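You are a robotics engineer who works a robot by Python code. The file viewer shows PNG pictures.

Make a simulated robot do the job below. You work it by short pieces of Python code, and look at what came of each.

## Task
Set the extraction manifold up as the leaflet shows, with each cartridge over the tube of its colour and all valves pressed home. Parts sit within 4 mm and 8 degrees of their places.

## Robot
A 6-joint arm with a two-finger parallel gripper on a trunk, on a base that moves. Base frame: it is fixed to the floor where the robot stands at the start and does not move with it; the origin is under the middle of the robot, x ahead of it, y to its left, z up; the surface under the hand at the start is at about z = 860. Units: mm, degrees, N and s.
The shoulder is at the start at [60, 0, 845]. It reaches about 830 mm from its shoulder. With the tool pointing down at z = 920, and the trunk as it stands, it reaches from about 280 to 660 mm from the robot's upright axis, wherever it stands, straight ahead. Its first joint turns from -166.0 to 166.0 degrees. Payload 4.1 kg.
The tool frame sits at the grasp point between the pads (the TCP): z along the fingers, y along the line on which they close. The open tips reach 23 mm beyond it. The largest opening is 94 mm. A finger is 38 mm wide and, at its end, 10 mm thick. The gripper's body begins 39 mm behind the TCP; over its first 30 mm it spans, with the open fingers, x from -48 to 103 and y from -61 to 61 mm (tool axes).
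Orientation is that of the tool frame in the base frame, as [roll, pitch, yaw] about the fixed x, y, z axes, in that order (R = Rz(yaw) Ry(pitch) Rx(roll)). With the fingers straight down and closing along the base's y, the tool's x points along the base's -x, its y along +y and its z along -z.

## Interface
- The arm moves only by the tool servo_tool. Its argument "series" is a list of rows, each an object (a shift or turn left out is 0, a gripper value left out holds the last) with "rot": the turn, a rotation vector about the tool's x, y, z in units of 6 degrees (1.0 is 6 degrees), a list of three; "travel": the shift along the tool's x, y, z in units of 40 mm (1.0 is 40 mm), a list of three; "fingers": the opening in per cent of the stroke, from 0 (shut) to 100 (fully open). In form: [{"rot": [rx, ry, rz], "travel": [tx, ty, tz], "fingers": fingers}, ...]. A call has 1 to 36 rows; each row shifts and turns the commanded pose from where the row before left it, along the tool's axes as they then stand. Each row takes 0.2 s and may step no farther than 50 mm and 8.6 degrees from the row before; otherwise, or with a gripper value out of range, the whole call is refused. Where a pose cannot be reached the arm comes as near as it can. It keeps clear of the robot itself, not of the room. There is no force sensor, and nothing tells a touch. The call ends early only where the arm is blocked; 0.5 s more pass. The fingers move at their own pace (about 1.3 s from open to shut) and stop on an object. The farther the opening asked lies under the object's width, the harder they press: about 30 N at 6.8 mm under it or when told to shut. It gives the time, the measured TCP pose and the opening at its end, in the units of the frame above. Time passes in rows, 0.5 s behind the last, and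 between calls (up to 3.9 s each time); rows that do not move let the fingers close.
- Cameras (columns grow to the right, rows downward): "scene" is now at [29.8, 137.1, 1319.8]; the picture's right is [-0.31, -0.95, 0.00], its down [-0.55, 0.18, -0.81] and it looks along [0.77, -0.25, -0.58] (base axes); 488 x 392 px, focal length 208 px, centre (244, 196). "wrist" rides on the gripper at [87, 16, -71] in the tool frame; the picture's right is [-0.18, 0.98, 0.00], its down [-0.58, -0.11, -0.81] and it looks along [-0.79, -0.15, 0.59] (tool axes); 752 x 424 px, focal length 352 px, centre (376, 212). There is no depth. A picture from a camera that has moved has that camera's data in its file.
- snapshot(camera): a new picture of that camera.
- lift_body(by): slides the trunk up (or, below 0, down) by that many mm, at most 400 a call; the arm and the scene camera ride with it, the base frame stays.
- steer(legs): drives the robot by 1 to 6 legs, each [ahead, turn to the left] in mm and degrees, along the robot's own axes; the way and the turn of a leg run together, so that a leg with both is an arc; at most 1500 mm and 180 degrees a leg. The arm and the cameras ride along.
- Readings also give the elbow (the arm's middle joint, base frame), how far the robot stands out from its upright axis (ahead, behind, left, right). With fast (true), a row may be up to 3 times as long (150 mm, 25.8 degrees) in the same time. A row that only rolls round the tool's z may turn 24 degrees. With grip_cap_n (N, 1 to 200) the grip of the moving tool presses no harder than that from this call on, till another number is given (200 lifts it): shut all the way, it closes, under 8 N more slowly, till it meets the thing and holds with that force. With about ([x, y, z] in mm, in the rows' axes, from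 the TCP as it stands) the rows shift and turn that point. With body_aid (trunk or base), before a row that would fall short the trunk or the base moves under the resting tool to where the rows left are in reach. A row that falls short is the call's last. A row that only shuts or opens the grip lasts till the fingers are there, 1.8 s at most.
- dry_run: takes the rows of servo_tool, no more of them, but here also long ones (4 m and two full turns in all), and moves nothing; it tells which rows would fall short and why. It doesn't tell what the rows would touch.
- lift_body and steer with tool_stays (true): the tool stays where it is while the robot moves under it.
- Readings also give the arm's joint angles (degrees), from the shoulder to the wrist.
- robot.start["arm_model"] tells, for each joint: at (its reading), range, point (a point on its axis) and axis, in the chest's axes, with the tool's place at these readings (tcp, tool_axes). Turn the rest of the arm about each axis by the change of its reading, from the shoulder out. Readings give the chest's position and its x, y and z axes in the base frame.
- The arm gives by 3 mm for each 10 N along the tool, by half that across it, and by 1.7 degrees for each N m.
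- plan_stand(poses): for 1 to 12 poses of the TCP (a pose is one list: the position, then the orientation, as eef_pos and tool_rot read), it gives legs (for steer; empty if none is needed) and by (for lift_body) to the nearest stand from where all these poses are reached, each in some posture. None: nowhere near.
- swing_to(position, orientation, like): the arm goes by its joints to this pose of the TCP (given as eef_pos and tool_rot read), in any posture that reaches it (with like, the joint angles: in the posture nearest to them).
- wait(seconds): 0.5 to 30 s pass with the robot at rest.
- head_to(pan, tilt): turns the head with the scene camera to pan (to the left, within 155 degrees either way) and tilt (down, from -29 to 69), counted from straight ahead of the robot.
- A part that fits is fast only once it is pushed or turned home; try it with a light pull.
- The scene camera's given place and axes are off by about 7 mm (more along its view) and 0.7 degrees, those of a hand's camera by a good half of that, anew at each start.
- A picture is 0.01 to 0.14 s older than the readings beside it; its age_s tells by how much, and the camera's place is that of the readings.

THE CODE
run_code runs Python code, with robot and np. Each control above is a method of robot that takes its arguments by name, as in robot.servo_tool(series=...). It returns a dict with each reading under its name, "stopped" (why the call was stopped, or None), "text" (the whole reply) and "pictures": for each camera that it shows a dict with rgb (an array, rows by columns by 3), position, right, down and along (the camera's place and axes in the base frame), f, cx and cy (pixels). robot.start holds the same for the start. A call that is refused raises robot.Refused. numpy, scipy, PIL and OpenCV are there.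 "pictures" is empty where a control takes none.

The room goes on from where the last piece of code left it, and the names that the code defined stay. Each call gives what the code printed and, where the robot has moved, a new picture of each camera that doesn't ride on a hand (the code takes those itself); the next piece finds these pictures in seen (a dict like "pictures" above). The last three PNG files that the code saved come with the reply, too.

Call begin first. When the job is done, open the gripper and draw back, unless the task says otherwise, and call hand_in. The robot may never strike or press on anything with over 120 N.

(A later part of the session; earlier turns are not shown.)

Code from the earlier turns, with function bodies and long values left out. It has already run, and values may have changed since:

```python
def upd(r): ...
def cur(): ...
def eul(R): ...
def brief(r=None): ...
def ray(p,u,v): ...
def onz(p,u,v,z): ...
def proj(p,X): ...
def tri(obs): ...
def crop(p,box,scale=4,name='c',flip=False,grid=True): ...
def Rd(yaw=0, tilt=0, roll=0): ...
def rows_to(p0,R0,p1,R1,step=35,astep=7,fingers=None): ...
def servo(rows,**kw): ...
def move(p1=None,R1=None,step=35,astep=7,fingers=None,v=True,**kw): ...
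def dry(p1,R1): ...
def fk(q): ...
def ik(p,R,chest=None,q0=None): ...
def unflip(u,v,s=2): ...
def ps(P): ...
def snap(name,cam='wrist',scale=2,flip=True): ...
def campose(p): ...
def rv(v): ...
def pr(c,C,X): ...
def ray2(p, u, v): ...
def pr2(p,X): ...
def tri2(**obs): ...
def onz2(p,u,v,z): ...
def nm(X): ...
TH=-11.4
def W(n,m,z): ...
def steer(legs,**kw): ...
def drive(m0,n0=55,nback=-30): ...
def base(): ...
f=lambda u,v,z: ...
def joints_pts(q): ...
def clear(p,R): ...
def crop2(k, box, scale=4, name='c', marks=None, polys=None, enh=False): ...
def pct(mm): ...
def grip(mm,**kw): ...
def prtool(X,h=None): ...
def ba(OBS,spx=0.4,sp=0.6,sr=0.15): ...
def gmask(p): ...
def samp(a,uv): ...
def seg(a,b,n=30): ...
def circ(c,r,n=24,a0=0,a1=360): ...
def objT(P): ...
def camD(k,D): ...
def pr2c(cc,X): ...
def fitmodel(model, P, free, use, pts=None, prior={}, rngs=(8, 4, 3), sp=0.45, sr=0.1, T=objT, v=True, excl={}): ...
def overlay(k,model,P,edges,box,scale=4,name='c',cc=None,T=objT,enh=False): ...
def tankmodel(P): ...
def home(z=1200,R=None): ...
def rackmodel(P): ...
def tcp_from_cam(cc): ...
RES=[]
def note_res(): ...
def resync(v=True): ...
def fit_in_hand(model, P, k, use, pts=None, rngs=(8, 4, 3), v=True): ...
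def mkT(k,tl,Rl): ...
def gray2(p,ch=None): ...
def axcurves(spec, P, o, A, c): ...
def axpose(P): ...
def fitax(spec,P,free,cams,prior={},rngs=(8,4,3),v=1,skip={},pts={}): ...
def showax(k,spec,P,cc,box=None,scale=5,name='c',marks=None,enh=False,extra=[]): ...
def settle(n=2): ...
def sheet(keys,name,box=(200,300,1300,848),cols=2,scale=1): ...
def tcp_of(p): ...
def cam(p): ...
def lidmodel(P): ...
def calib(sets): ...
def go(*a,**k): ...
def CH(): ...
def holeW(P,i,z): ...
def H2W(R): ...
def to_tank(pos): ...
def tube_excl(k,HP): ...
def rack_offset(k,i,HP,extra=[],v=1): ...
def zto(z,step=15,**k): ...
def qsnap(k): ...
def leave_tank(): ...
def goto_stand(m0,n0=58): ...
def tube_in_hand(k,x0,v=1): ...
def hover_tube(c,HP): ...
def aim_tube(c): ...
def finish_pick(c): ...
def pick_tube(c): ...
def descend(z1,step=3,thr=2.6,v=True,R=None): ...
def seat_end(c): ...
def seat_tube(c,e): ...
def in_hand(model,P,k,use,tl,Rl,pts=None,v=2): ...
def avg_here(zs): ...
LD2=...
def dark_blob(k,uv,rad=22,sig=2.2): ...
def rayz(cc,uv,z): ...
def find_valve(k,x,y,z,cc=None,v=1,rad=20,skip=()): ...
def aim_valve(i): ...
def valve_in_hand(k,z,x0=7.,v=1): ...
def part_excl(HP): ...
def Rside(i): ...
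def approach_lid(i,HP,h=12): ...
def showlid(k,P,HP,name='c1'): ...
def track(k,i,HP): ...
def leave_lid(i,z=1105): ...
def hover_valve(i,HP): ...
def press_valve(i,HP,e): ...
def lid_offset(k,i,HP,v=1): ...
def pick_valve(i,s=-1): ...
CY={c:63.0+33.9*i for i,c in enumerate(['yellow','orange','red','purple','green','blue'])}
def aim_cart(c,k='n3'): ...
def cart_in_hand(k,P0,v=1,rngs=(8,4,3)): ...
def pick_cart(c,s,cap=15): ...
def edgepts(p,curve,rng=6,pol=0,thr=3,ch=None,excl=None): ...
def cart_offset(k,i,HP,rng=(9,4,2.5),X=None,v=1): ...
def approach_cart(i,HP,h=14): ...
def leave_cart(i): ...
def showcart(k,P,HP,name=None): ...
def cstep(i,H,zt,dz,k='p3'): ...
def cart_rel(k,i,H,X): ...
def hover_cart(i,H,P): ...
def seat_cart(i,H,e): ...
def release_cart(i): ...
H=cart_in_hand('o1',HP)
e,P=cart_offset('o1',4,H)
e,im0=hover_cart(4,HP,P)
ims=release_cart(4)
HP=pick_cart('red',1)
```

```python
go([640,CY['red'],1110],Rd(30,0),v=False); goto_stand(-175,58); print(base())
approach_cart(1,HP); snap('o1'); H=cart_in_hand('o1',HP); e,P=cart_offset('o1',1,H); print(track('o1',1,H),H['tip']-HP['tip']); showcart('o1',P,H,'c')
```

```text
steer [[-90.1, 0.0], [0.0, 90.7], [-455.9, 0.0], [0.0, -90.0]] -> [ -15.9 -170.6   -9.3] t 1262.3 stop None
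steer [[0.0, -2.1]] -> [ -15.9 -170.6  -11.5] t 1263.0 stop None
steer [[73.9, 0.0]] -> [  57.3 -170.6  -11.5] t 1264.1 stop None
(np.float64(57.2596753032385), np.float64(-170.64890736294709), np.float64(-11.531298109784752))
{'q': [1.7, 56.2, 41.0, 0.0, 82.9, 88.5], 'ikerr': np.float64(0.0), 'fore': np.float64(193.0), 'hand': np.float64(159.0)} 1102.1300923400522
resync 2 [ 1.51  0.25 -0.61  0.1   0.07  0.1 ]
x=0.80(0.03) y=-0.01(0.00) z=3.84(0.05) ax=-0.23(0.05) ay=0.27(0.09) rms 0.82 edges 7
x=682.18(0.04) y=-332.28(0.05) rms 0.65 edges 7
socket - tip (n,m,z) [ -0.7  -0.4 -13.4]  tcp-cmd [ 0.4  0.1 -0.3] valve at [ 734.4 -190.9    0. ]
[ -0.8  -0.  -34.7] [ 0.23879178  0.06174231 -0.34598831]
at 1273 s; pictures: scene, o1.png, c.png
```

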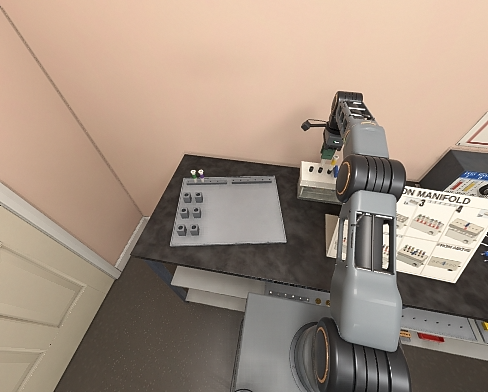

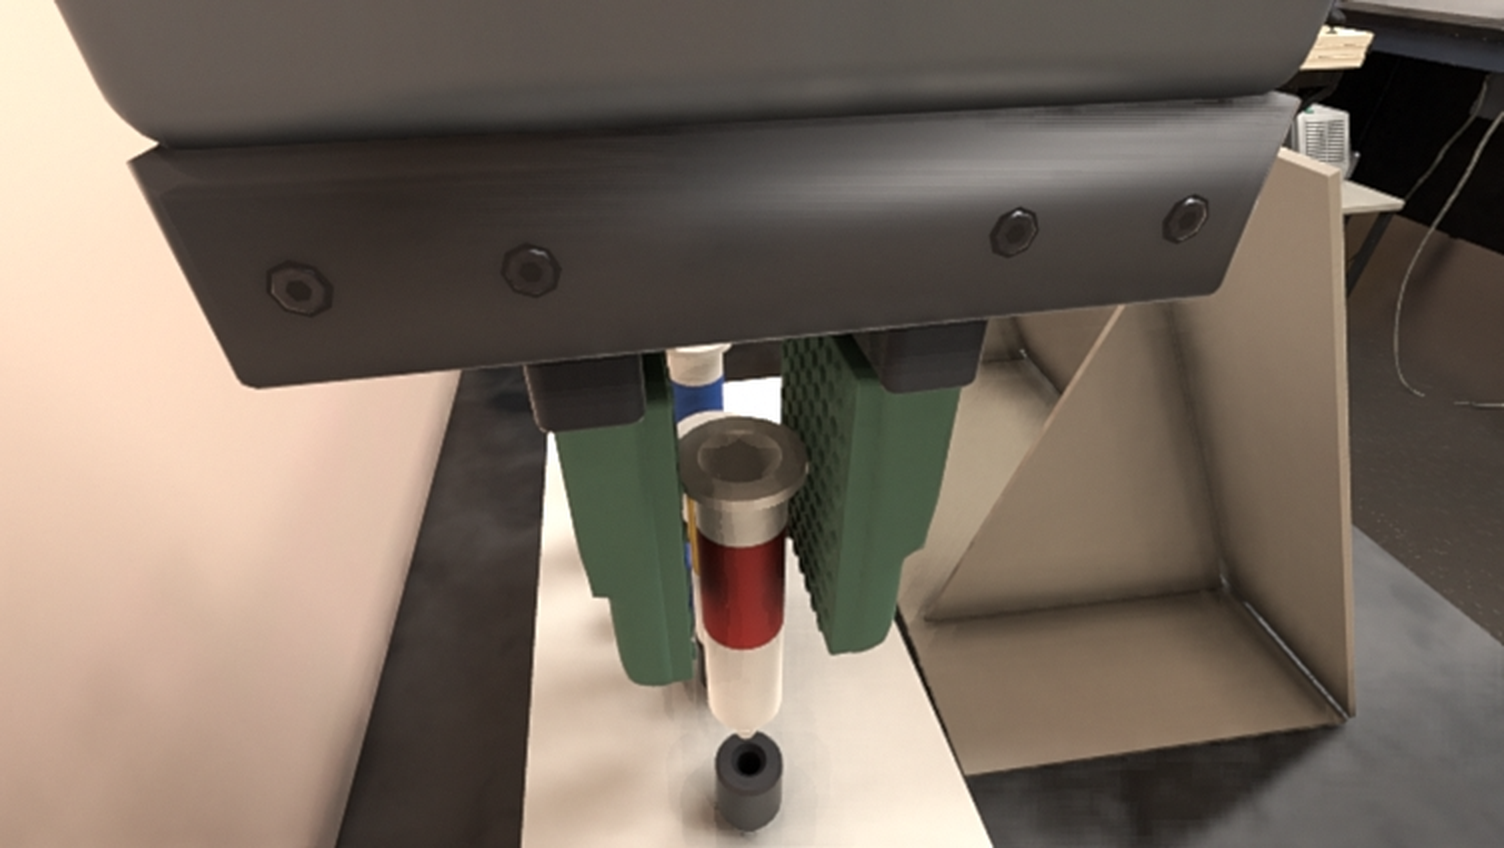

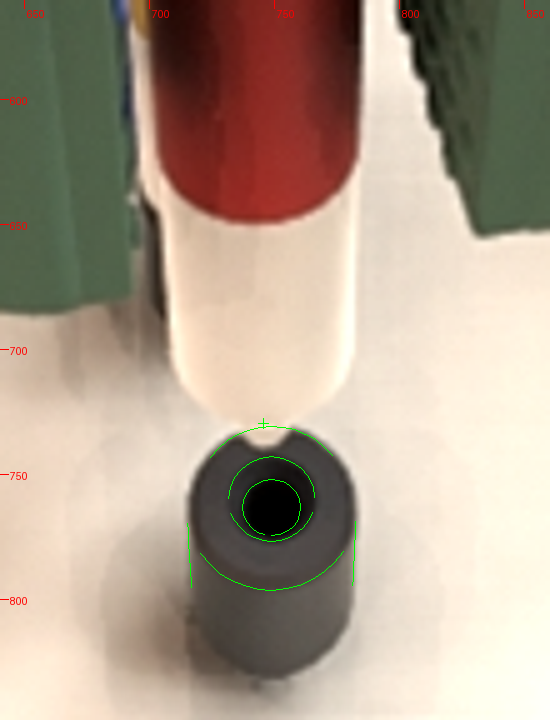

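```python
e,im0=hover_cart(1,HP,P); dep=seat_cart(1,HP,e)
sheet([im0,crop2('p3',(640,560,860,848),5,None,enh=(5,230))],'c')
```

```text
rel [ -0.6  -0.3 -13.1] lid [ -0.7  -0.3 -35. ] rms 0.61 n7 tcp-cmd [ 0.4  0.1 -0.3]
rel [ 0.4  0.7 -4.9] lid [  0.4   0.6 -26.8] rms 0.72 n6 tcp-cmd [ 0.8 -0.4 -0.4]
rel [ 0.6 -0.4 -4.7] lid [  0.5  -0.2 -26.6] rms 0.82 n6 tcp-cmd [-0.1 -0.2 -0.6]
rel [-0.6 -0.8 -4.8] lid [ -0.7  -0.7 -26.7] rms 0.83 n5 tcp-cmd [ 1.2  0.6 -0.7]
0 [ -0.9   0.4 -21.4] depth 0.4 tip [  0.2  -0.3 -72.6] z 3.9 ax -0.2 ay 0.5 rms 0.8 tcp-cmd [ 1.1 -0.4 -0.9]
2 [ -0.7   0.4 -19.1] depth 2.7 tip [  0.3  -0.4 -72.6] z 3.9 ax -0.3 ay 0.4 rms 0.8 tcp-cmd [ 0.5 -0.4 -0.1]
4 [ -0.5   0.6 -17. ] depth 4.8 tip [  0.4  -0.4 -72.5] z 3.9 ax -0.3 ay 0.3 rms 0.8 tcp-cmd [ 0.5 -0.4 -0.9]
6 [ -0.4   0.3 -15.6] depth 6.2 tip [  0.3  -0.4 -72.5] z 3.9 ax -0.3 ay 0.4 rms 0.8 tcp-cmd [ 0.  -0.3 -1. ]
9 [  0.    0.9 -12.5] depth 9.3 tip [  0.4  -0.4 -72.6] z 3.8 ax -0.4 ay 0.3 rms 0.8 tcp-cmd [-0.2 -0.7 -0.6]
11.5 [ -0.1  -0.2 -10.3] depth 11.5 tip [  0.4  -0.4 -72.4] z 4.1 ax -0.4 ay 0.2 rms 0.8 tcp-cmd [-0.6  0.2 -0. ]
13.5 [ -0.1  -0.2 -10.2] depth 11.6 tip [  0.4  -0.5 -72.4] z 4.0 ax -0.4 ay 0.2 rms 0.7 tcp-cmd [-0.4  0.3  2. ]
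15.5 [ -0.1  -0.1 -10.2] depth 11.6 tip [  0.4  -0.5 -72.4] z 4.0 ax -0.4 ay 0.2 rms 0.8 tcp-cmd [-0.6  0.3  3.9]
17 [ -0.2  -0.  -10.3] depth 11.5 tip [  0.5  -1.2 -72.3] z 4.1 ax -0.9 ay 0.1 rms 0.8 tcp-cmd [0.4 0.2 4.7]
at 1281 s; pictures: scene, c.png
```

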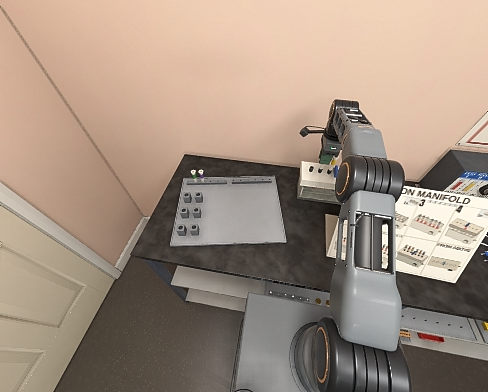

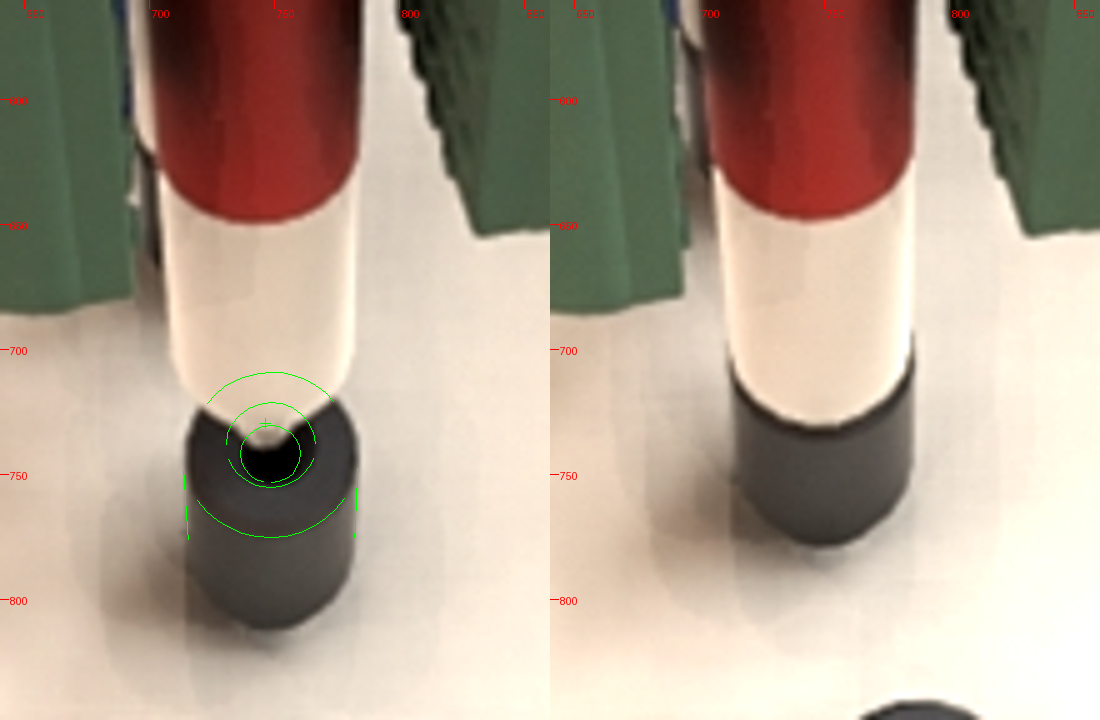

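```python
ims=release_cart(1); sheet(ims,'c1'); leave_cart(1); goto_stand(300,58); print(base())
HP=pick_cart('purple',1)
sheet([crop2('n3',(500,340,1000,848),2,None),crop2('n5',(500,340,1000,848),2,None),showax('n6',HP['spec'],HP,CH(),(500,340,1000,848),2,None,marks=[pr2c(CH(),HP['tip'])])],'c',cols=3)
```

```text
grip 31.8 [684.0, -331.7, 1076.1]
x=683.86(0.11) y=-331.22(0.25) z=1080.93(0.34) ax=0.04(0.14) ay=0.29(0.12) rms 0.50 edges 7
cartridge at [ 735.8 -189.5 1080.9] hole [ 734.8 -190.5    0. ]
steer [[-87.7, 0.0], [0.0, 90.1], [472.2, 0.0], [0.0, -90.0]] -> [-20.4 298.5 -12.3] t 1300.3 stop None
steer [[78.4, 0.0]] -> [ 55.  298.  -12.4] t 1301.4 stop None
(np.float64(54.973578648682036), np.float64(298.0460294158558), np.float64(-12.351681717810056))
[  -2.2   60.5   63.7    0.    55.8 -100.4] 0.0
resync 3 [-0.45  0.   -1.09 -0.03  0.24 -0.27]
x=750.95(0.08) y=166.02(0.28) z=943.46(0.36) ax=0.18(0.15) ay=-0.15(0.11) rms 0.83 edges 7
aim [-0.9  0.6  0. ] tcp-cmd [ 1.1  0.7 -2.1]
x=751.07(0.06) y=166.04(0.20) z=944.53(0.16) ax=-0.10(0.13) ay=-0.01(0.11) rms 0.70 edges 7
aim [0.4 0.3 0. ] tcp-cmd [ 0.9  0.4 -1.3]
grip 19.8 [750.3, 166.5, 939.3]
[938.4 939.5 939.7 939.7 939.5 939.5]
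x=0.21(0.01) y=0.09(0.03) z=5.09(0.05) ax=-0.50(0.01) ay=0.09(0.08) rms 0.72 edges 7
x=0.45(0.02) y=-0.01(0.04) z=4.84(0.05) ax=-0.41(0.00) ay=-0.07(0.08) rms 0.85 edges 7
tip [  0.5  -0.6 -71.6]
at 1316 s; pictures: scene, c1.png, c.png
```

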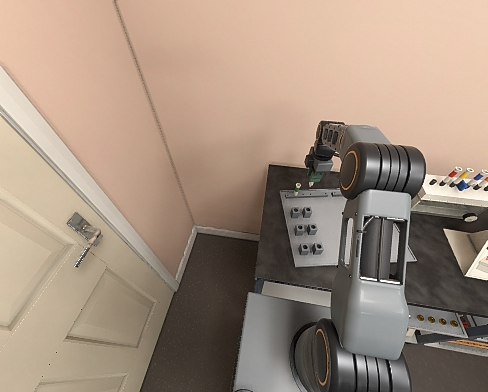

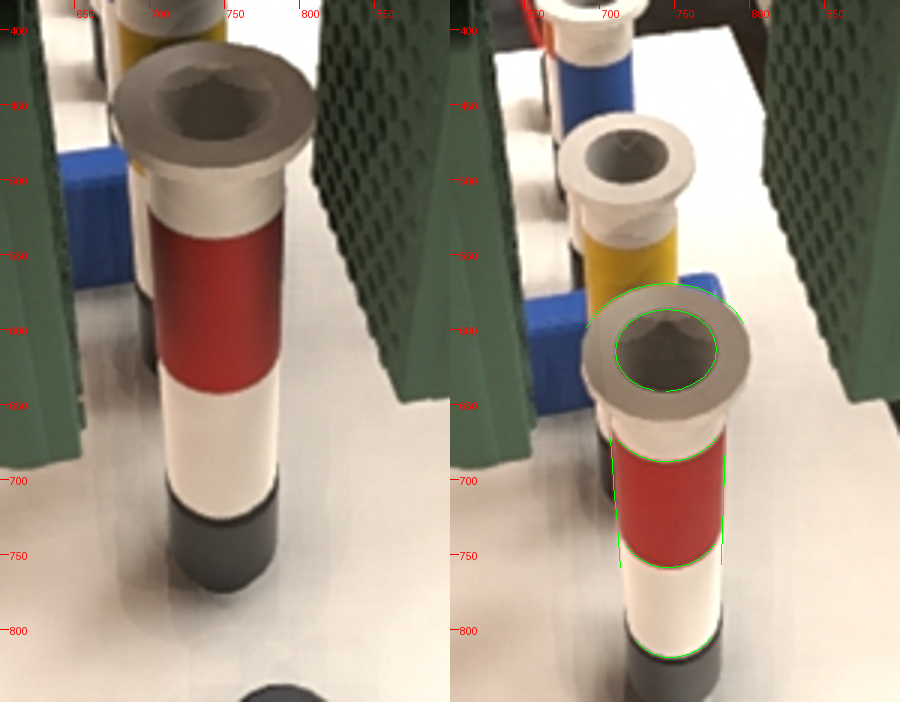

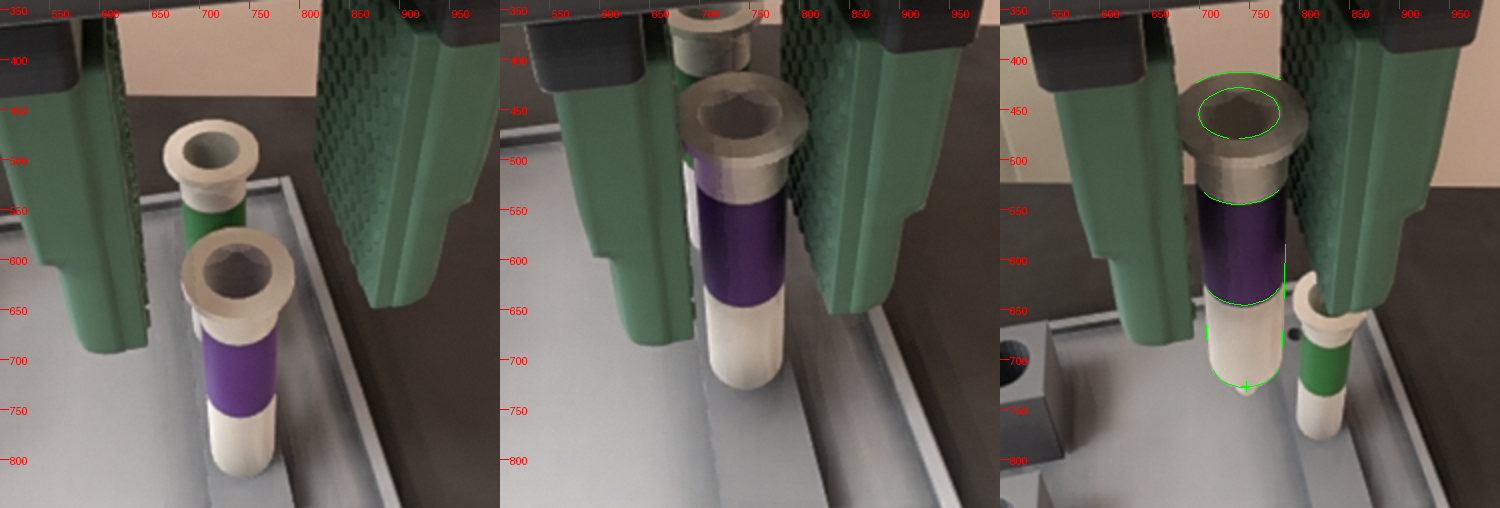

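```python
go([640,CY['purple'],1110],Rd(30,0),v=False); goto_stand(-290,58); print(base())
approach_cart(5,HP); snap('o1'); H=cart_in_hand('o1',HP); e,P=cart_offset('o1',5,H); print(track('o1',5,H),H['tip']-HP['tip']); showcart('o1',P,H,'c')
```

```text
steer [[-87.0, 0.0], [0.0, 90.9], [-588.5, 0.0], [0.0, -90.0]] -> [ -10.7 -278.4   36.3] t 1333.9 stop stopped in leg 4: the robot was blocked (the scanner: something stands in the base's way); the commanded pose is now the measured one
t: 1333.9
eef_pos: [240.8, -39.3, 1196.8]
tool_rot: [180.0, 0.0, -143.9]
grip_width: 19.8
joint angles: [-0.7, -7.3, 0.0, 119.5, 0.1, 67.7, 0.9]
elbow: [-17.8, -236.7, 1466.3]
trunk travel left (down, up): [-583.0, 7.0]
robot x, y, heading: [-62.4, -268.2, 36.4]
stands out: [430.0, 258.0, 290.0, 268.0]
chest position: [-65.5, -270.8, 1152.7]
chest axes: [[0.8063, 0.5915, 0.0], [-0.5915, 0.8063, -0.0001], [-0.0001, 0.0, 1.0]]
head pan, tilt: [10.1, 50.1]
stopped in leg 4: the robot was blocked (the scanner: something stands in the base's way); the commanded pose is now the measured one
Traceback (most recent call last):
  File "code121", line 1, in <module>
    go([640,CY['purple'],1110],Rd(30,0),v=False); goto_stand(-290,58); print(base())
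                                                  ~~~~~~~~~~^^^^^^^^^
  File "code65", line 12, in goto_stand
    home(1200); drive(m0,n0); RES.clear()
                ~~~~~^^^^^^^
  File "code23", line 18, in drive
    steer(legs)
    ~~~~~^^^^^^
  File "code23", line 10, in steer
    if r['stopped']: print(r['text']); raise RuntimeError('bump')
                                       ^^^^^^^^^^^^^^^^^^^^^^^^^^
RuntimeError: bump
at 1334 s; pictures: scene
```

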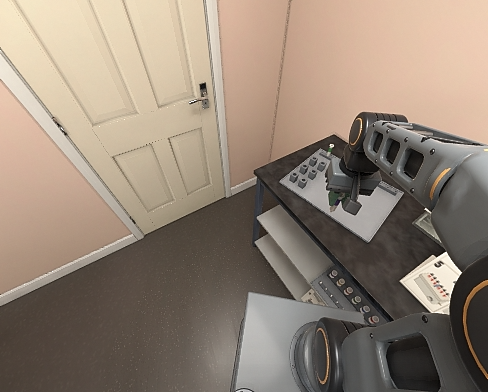

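```python
print(base())
snap('o1'); H=cart_in_hand('o1',HP); print(H['tip']-HP['tip'])
```

```text
(np.float64(-10.682154163055412), np.float64(-278.4039898823951), np.float64(36.26369454582247))
x=0.55(0.19) y=0.02(0.08) z=4.80(0.16) ax=-0.42(0.10) ay=-0.00(0.13) rms 0.81 edges 7
[ 0.0133111   0.01529386 -0.03706148]
at 1334 s; pictures: o1.png
```

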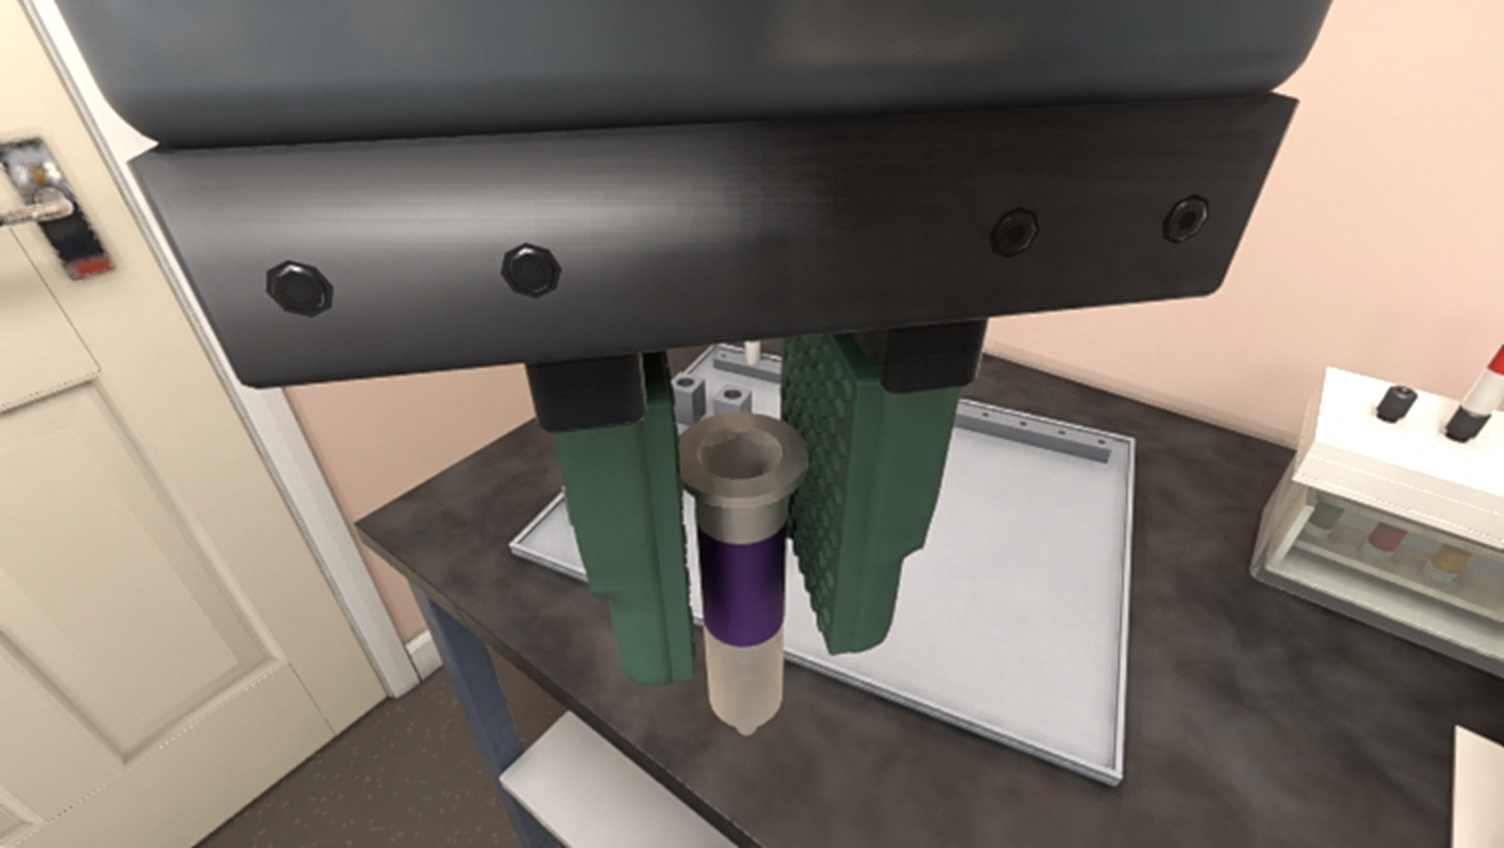

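```python
steer([[-50,0]])
n,m,hd=base(); steer([[0,TH-hd]])
n,m,hd=base()
if abs(hd-TH)>1.0: steer([[0,TH-hd]])
n,m,hd=base(); steer([[58-n,0]]); RES.clear()
drive.__defaults__=(55,-55)
pos=holeW(LD2,5,1102); print(base(), clear(pos,Rside(5)), clear(pos-[0,0,30],Rside(5)))
```

```text
steer [[-50, 0]] -> [ -43.1 -314.4   36.3] t 1335.3 stop None
steer [[0.0, -47.7]] -> [ -43.3 -314.5  -11.9] t 1337.9 stop None
steer [[101.3, 0.0]] -> [  54.5 -314.8  -11.8] t 1339.4 stop None
(np.float64(54.50536818042174), np.float64(-314.83799776951423), np.float64(-11.765016957505292)) {'q': [2.5, 57.1, 41.5, 0.0, 81.4, -92.6], 'ikerr': np.float64(0.0), 'fore': np.float64(176.0), 'hand': np.float64(153.0)} {'q': [2.5, 57.9, 45.0, 0.0, 77.0, -92.6], 'ikerr': np.float64(0.0), 'fore': np.float64(157.0), 'hand': np.float64(153.0)}
at 1339 s; pictures: scene
```

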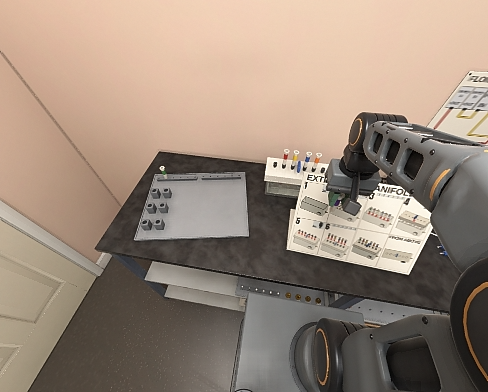

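```python
approach_cart(5,HP); snap('o1'); H=cart_in_hand('o1',HP); e,P=cart_offset('o1',5,H); print(track('o1',5,H),H['tip']-HP['tip']); showcart('o1',P,H,'c')
```

```text
{'q': [2.6, 56.7, 40.1, 0.0, 83.2, -92.6], 'ikerr': np.float64(0.0), 'fore': np.float64(184.0), 'hand': np.float64(152.0)} 1101.47927097241
resync 2 [ 1.34  0.23 -1.57  0.2   0.09 -0.29]
x=0.70(0.20) y=-0.03(0.08) z=4.65(0.17) ax=-0.37(0.10) ay=-0.06(0.14) rms 0.83 edges 7
x=651.83(0.04) y=-484.48(0.05) rms 0.71 edges 7
socket - tip (n,m,z) [  1.2   0.3 -14.5]  tcp-cmd [-0.3  0.2  0.7] valve at [ 734.7 -346.1    0. ]
[  1.2  -0.1 -35.8] [ 0.24093959  0.04086504 -0.18725982]
at 1348 s; pictures: scene, o1.png, c.png
```

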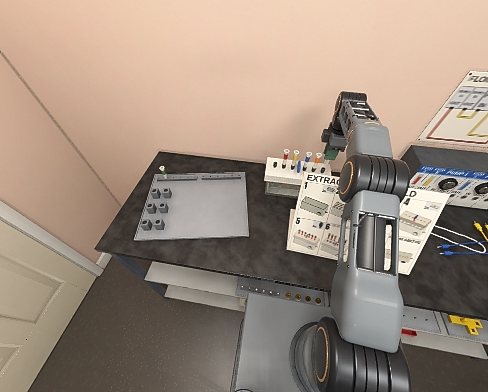

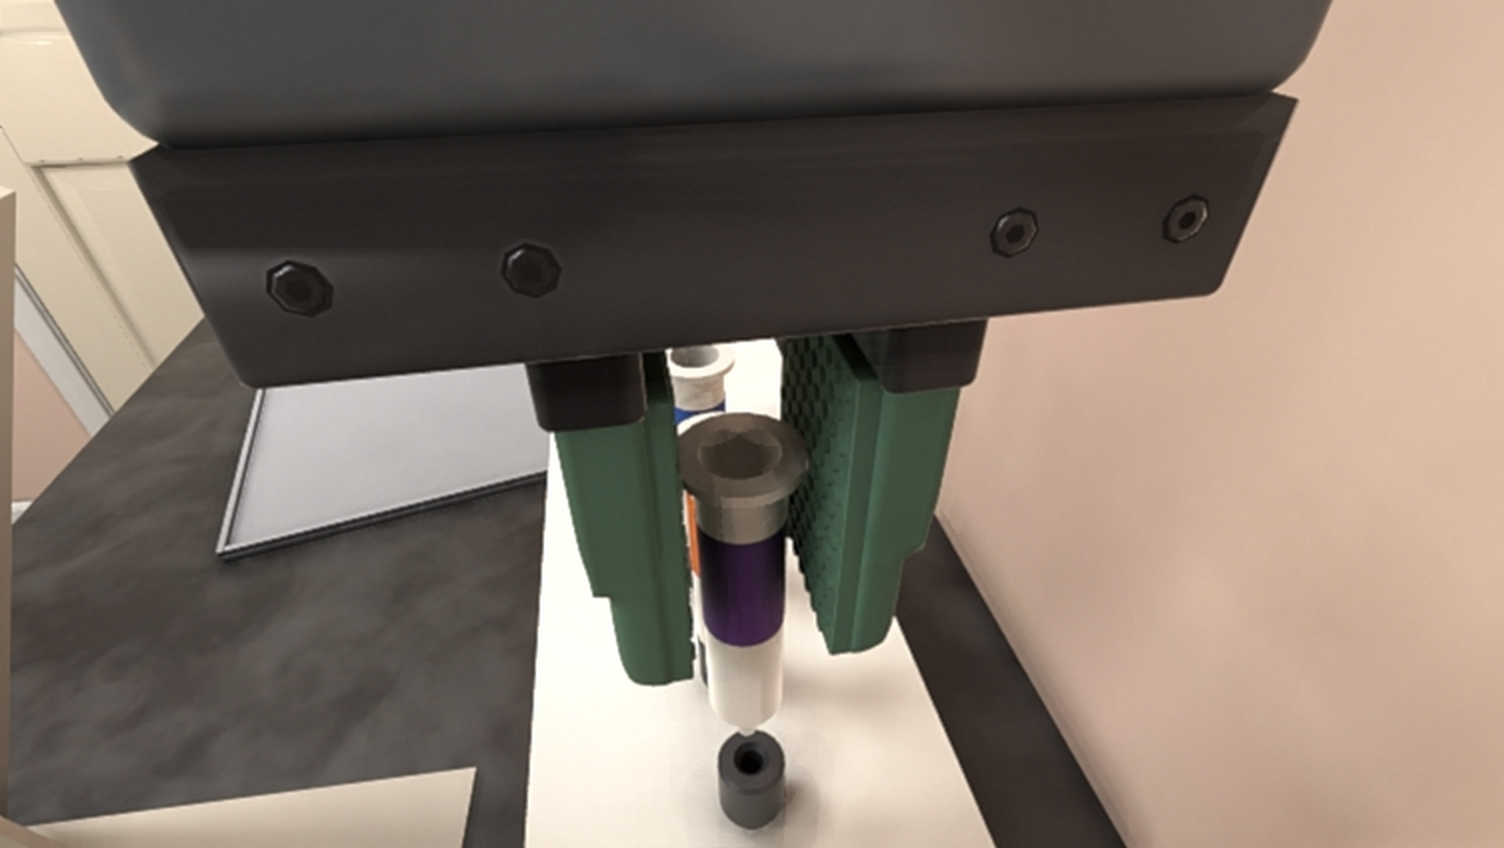

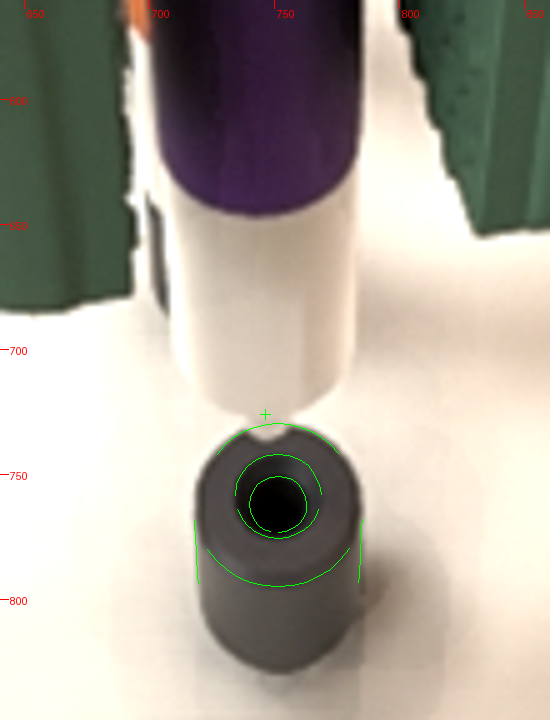

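```python
e,im0=hover_cart(5,HP,P); dep=seat_cart(5,HP,e)
sheet([im0,crop2('p3',(640,560,860,848),5,None,enh=(5,230))],'c')
```

```text
rel [  1.1   0.3 -14.1] lid [  1.1   0.1 -36. ] rms 0.67 n7 tcp-cmd [-0.3  0.2  0.7]
rel [-0.2 -0.2 -4.2] lid [ -0.2  -0.5 -26.1] rms 0.90 n6 tcp-cmd [-0.5  0.6  0.4]
0 [ -0.1   0.  -21.6] depth 0.2 tip [  0.5  -0.4 -71.6] z 4.8 ax -0.3 ay 0.1 rms 0.9 tcp-cmd [0.9 0.2 0.5]
2 [ -0.2   0.8 -20.8] depth 1.0 tip [  0.4  -0.5 -71.5] z 5.0 ax -0.5 ay -0.0 rms 1.0 tcp-cmd [-0.4 -0.6  2.2]
4 [ -0.2   0.1 -18. ] depth 3.8 tip [  0.4  -0.4 -71.6] z 4.8 ax -0.3 ay 0.1 rms 0.9 tcp-cmd [-0.1  0.2  0.3]
6 [ -0.2   0.6 -16.9] depth 4.9 tip [  0.4  -0.5 -71.6] z 4.8 ax -0.4 ay 0.1 rms 0.8 tcp-cmd [-0.3 -0.4  1.5]
9 [ -0.2  -0.4 -13.1] depth 8.7 tip [  0.4  -0.5 -71.6] z 4.8 ax -0.4 ay 0.2 rms 0.8 tcp-cmd [-0.   0.7  0.2]
11.5 [ -0.2   0.  -10.4] depth 11.4 tip [  0.9  -0.3 -71.5] z 4.9 ax -0.3 ay -0.3 rms 1.1 tcp-cmd [-0.3 -0.4  0.6]
13.5 [ -0.2  -0.  -10.4] depth 11.4 tip [  0.9  -0.3 -71.5] z 4.9 ax -0.3 ay -0.3 rms 1.0 tcp-cmd [-0.3 -0.4  2.5]
15.5 [ -0.2   0.  -10.3] depth 11.5 tip [  0.9  -0.3 -71.5] z 4.9 ax -0.3 ay -0.3 rms 0.9 tcp-cmd [-0.5 -0.4  4.5]
17 [ -0.3   0.5 -10.4] depth 11.4 tip [  0.9  -0.5 -71.5] z 5.0 ax -0.5 ay -0.3 rms 0.8 tcp-cmd [-0.2 -0.8  5.3]
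at 1355 s; pictures: scene, c.png
```

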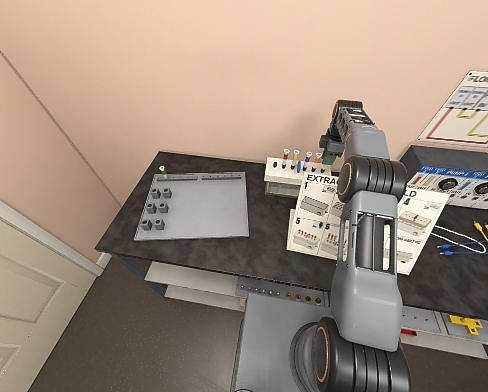

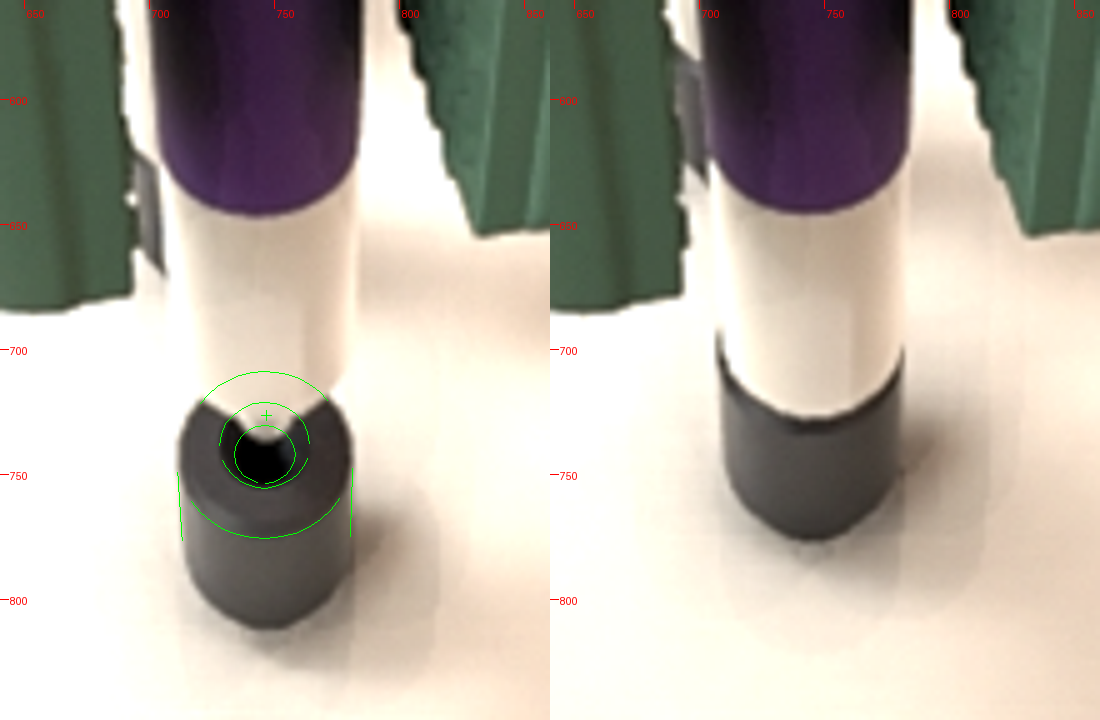

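```python
drive.__defaults__=(55,-50)
ims=release_cart(5); sheet(ims,'c1'); leave_cart(5); goto_stand(300,58); print(base())
HP=pick_cart('green',1)
sheet([crop2('n3',(500,340,1000,848),2,None),crop2('n5',(500,340,1000,848),2,None),showax('n6',HP['spec'],HP,CH(),(500,340,1000,848),2,None,marks=[pr2c(CH(),HP['tip'])])],'c',cols=3)
```

```text
grip 31.7 [652.2, -486.8, 1076.2]
x=650.64(0.11) y=-484.21(0.25) z=1081.76(0.35) ax=-0.01(0.14) ay=-0.21(0.13) rms 0.65 edges 7
cartridge at [ 733.5 -346.1 1081.8] hole [ 733.9 -346.5    0. ]
steer [[-104.8, 0.0], [0.0, 90.4], [614.2, 0.0], [0.0, -90.0]] -> [-42.6 292.9 -13. ] t 1375.6 stop None
steer [[0.0, 1.6]] -> [-42.9 293.1 -11.3] t 1376.2 stop None
steer [[100.9, 0.0]] -> [ 58.  292.6 -11.3] t 1377.8 stop None
(np.float64(58.00227218870016), np.float64(292.63797843230793), np.float64(-11.32116958447335))
[ -4.9  58.8  66.8   0.   54.4 -96.6] 0.0
resync 3 [ 0.24  0.48  1.88 -0.    0.03 -0.09]
x=750.97(0.07) y=200.05(0.23) z=944.37(0.29) ax=0.20(0.13) ay=-0.08(0.11) rms 0.74 edges 7
aim [-1.3 -0.3  0. ] tcp-cmd [1.5 1.8 0.1]
x=751.60(0.07) y=199.69(0.21) z=944.33(0.18) ax=-0.11(0.14) ay=0.03(0.11) rms 0.67 edges 7
aim [0.2 0.6 0. ] tcp-cmd [ 1.9  0.8 -0.4]
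grip 19.7 [751.3, 199.0, 941.8]
[940.7 940.1 940.6 940.6 941.5 941.5]
x=0.67(0.19) y=0.05(0.00) z=3.71(0.15) ax=-0.17(0.05) ay=0.16(0.13) rms 0.70 edges 7
x=0.89(0.03) y=0.02(0.03) z=3.45(0.05) ax=-0.14(0.04) ay=0.05(0.07) rms 0.80 edges 7
tip [  0.8  -0.2 -73. ]
at 1392 s; pictures: scene, c1.png, c.png
```

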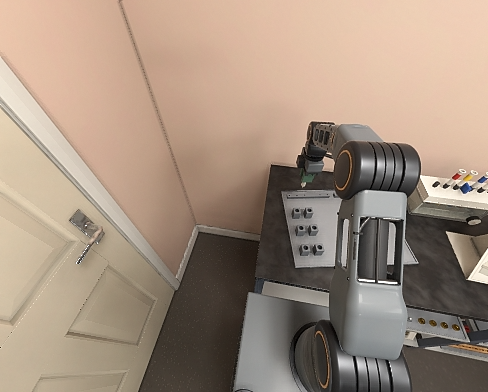

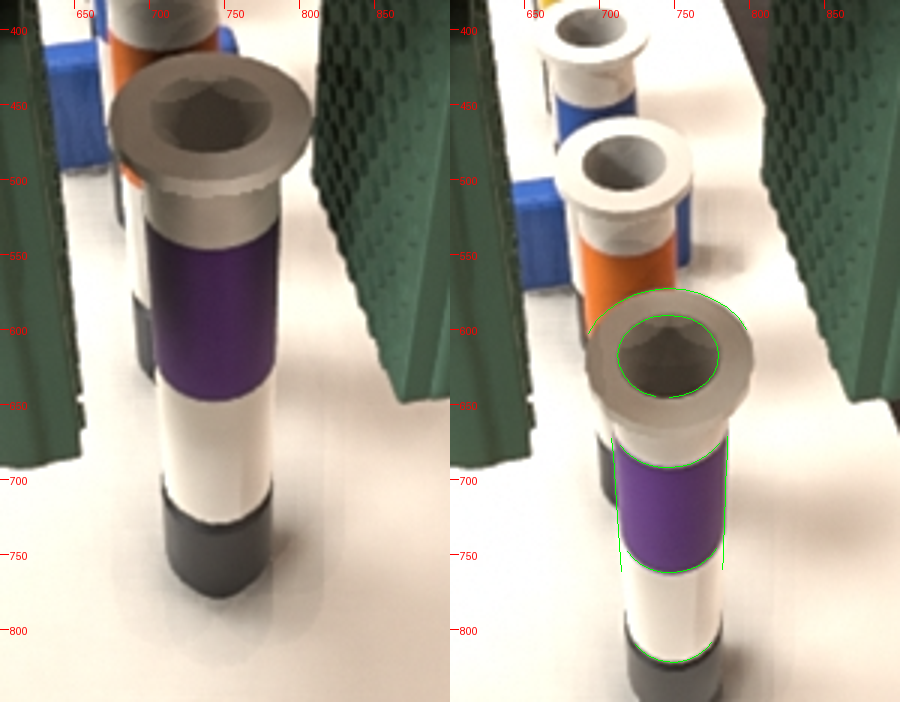

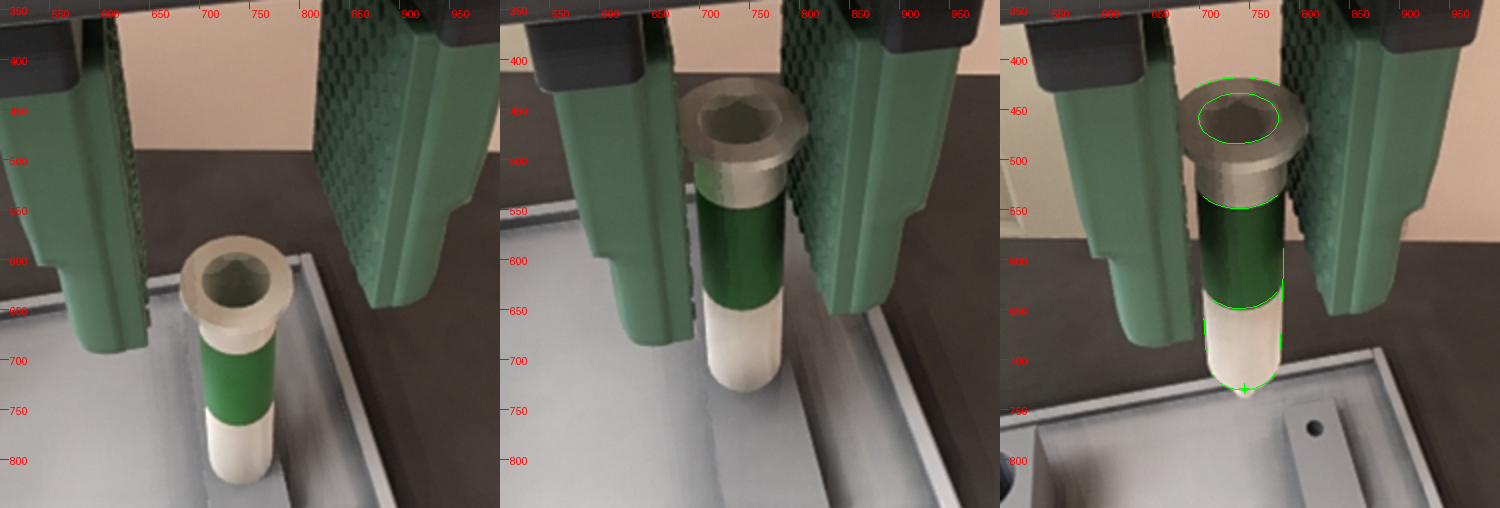

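```python
go([640,CY['green'],1110],Rd(30,0),v=False); goto_stand(-150,58); print(base())
approach_cart(0,HP); snap('o1'); H=cart_in_hand('o1',HP); e,P=cart_offset('o1',0,H); print(track('o1',0,H),H['tip']-HP['tip']); showcart('o1',P,H,'c')
```

```text
steer [[-108.9, 0.0], [0.0, 89.9], [-443.3, 0.0], [0.0, -90.0]] -> [ -48.1 -147.9  -13.8] t 1407.2 stop None
steer [[0.0, 2.4]] -> [ -48.2 -147.8  -11.3] t 1407.9 stop None
steer [[106.2, 0.0]] -> [  59.5 -148.   -11.2] t 1409.3 stop None
(np.float64(59.51856215293909), np.float64(-147.95469157565344), np.float64(-11.244759817057442))
{'q': [0.7, 55.2, 42.9, 0.0, 81.9, 89.8], 'ikerr': np.float64(0.0), 'fore': np.float64(208.0), 'hand': np.float64(175.0)} 1102.8686725348098
resync 2 [-0.77  0.11  0.74  0.26 -0.05  0.02]
x=1.06(0.20) y=0.09(0.09) z=3.36(0.17) ax=-0.21(0.11) ay=0.20(0.16) rms 0.83 edges 7
x=690.29(0.04) y=-297.34(0.05) rms 0.72 edges 7
socket - tip (n,m,z) [  0.2  -1.3 -13.7]  tcp-cmd [ 0.3  0.6 -0.2] valve at [ 735.4 -155.     0. ]
[  0.1  -0.8 -35.4] [-0.03063623 -0.02598965 -0.0949572 ]
at 1418 s; pictures: scene, o1.png, c.png
```

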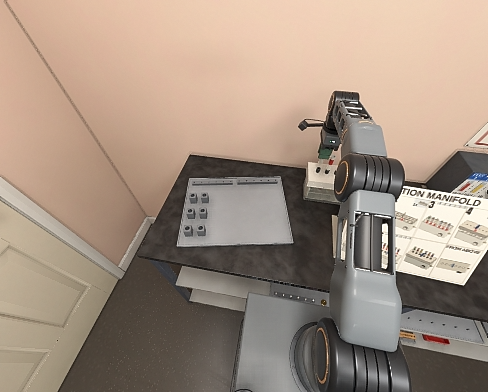

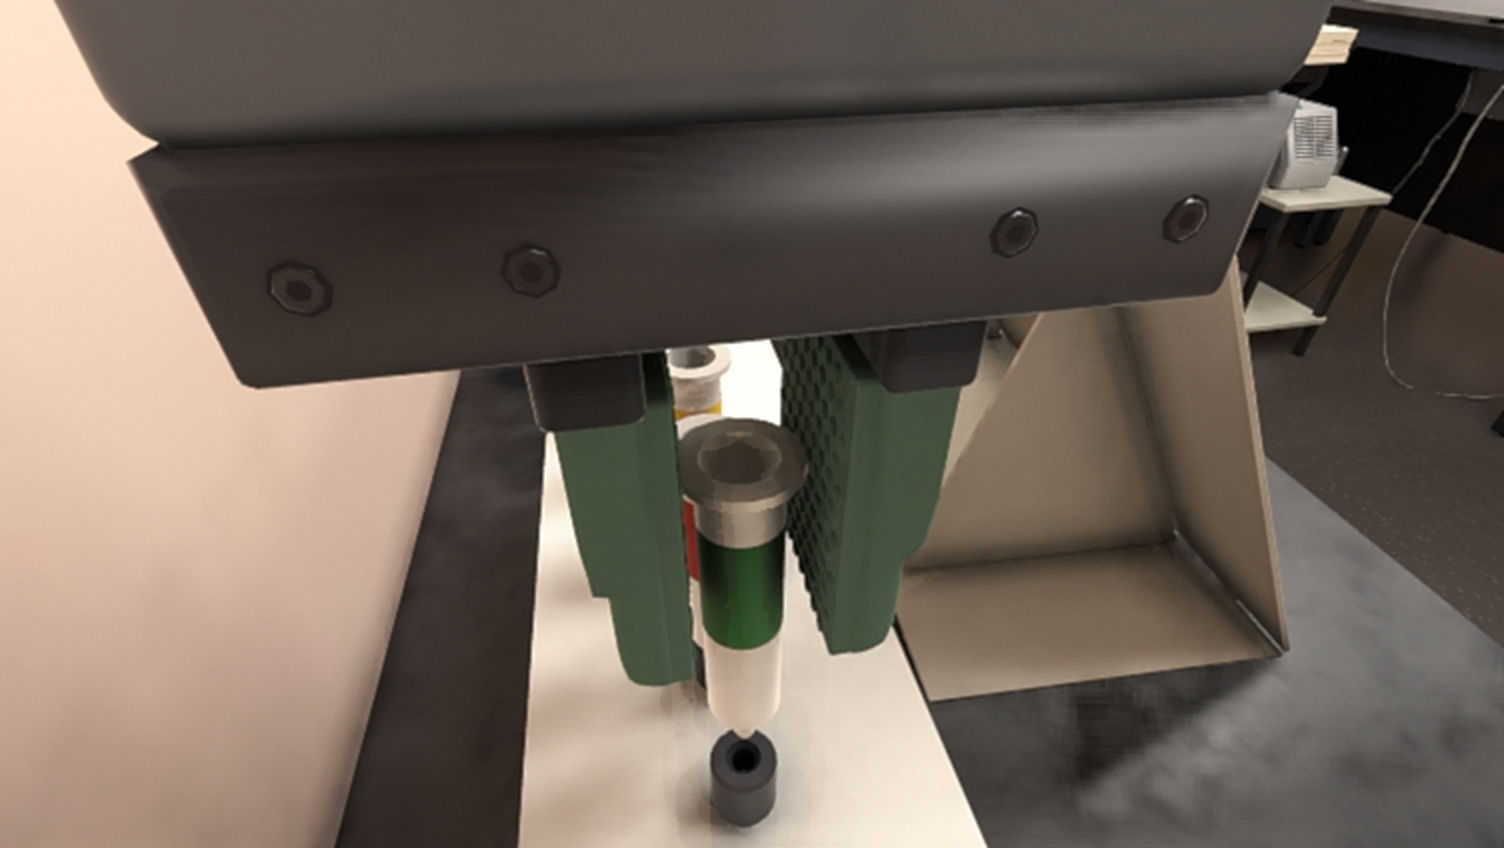

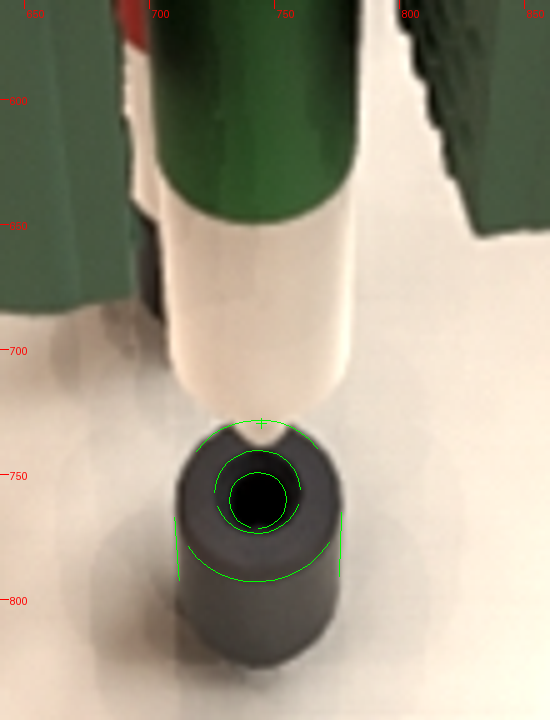

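```python
e,im0=hover_cart(0,HP,P); dep=seat_cart(0,HP,e)
sheet([im0,crop2('p3',(640,560,860,848),5,None,enh=(5,230))],'c')
```

```text
rel [  0.2  -1.2 -13.6] lid [  0.1  -0.8 -35.5] rms 0.71 n7 tcp-cmd [ 0.3  0.6 -0.2]
rel [-0.1 -0.4 -3.3] lid [ -0.2  -1.  -25.2] rms 0.71 n5 tcp-cmd [-0.1  2.1 -1.7]
0 [ -0.4  -1.6 -21.8] depth 0.0 tip [  0.8  -0.2 -73. ] z 3.4 ax -0.3 ay 0.2 rms 0.9 tcp-cmd [ 0.6  2.6 -2. ]
2 [ -0.5  -1.3 -20.4] depth 1.4 tip [  0.8  -0.2 -73.1] z 3.4 ax -0.2 ay 0.2 rms 0.8 tcp-cmd [ 0.5  2.3 -0.6]
4 [ -0.3   0.6 -18. ] depth 3.8 tip [  1.6  -0.2 -73. ] z 3.4 ax -0.2 ay -0.4 rms 0.8 tcp-cmd [ 0.3  1.3 -0.8]
6 [ -0.3   0.3 -16.2] depth 5.6 tip [  1.8  -0.3 -73.1] z 3.3 ax -0.2 ay -0.5 rms 0.8 tcp-cmd [-0.6  1.5 -0.5]
9 [ -0.3   1.7 -13.1] depth 8.7 tip [  1.7  -0.3 -73.1] z 3.3 ax -0.2 ay -0.5 rms 0.8 tcp-cmd [ 0.2  0.1 -1.8]
11.5 [ -0.2   0.6 -10.7] depth 11.1 tip [  1.7  -0.3 -73. ] z 3.4 ax -0.3 ay -0.5 rms 0.8 tcp-cmd [ 0.5  1.2 -1.6]
13.5 [ -0.3   0.5 -10.4] depth 11.4 tip [  1.6  -0.3 -73. ] z 3.5 ax -0.3 ay -0.5 rms 0.8 tcp-cmd [0.4 1.2 0.1]
15.5 [ -0.3   0.4 -10.4] depth 11.4 tip [  1.6  -0.3 -72.9] z 3.5 ax -0.3 ay -0.5 rms 0.8 tcp-cmd [0.3 1.3 2.1]
17 [ -0.3  -0.2 -10.3] depth 11.5 tip [  1.5  -0.3 -72.9] z 3.5 ax -0.3 ay -0.4 rms 0.8 tcp-cmd [-0.5  2.   4.1]
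at 1425 s; pictures: scene, c.png
```

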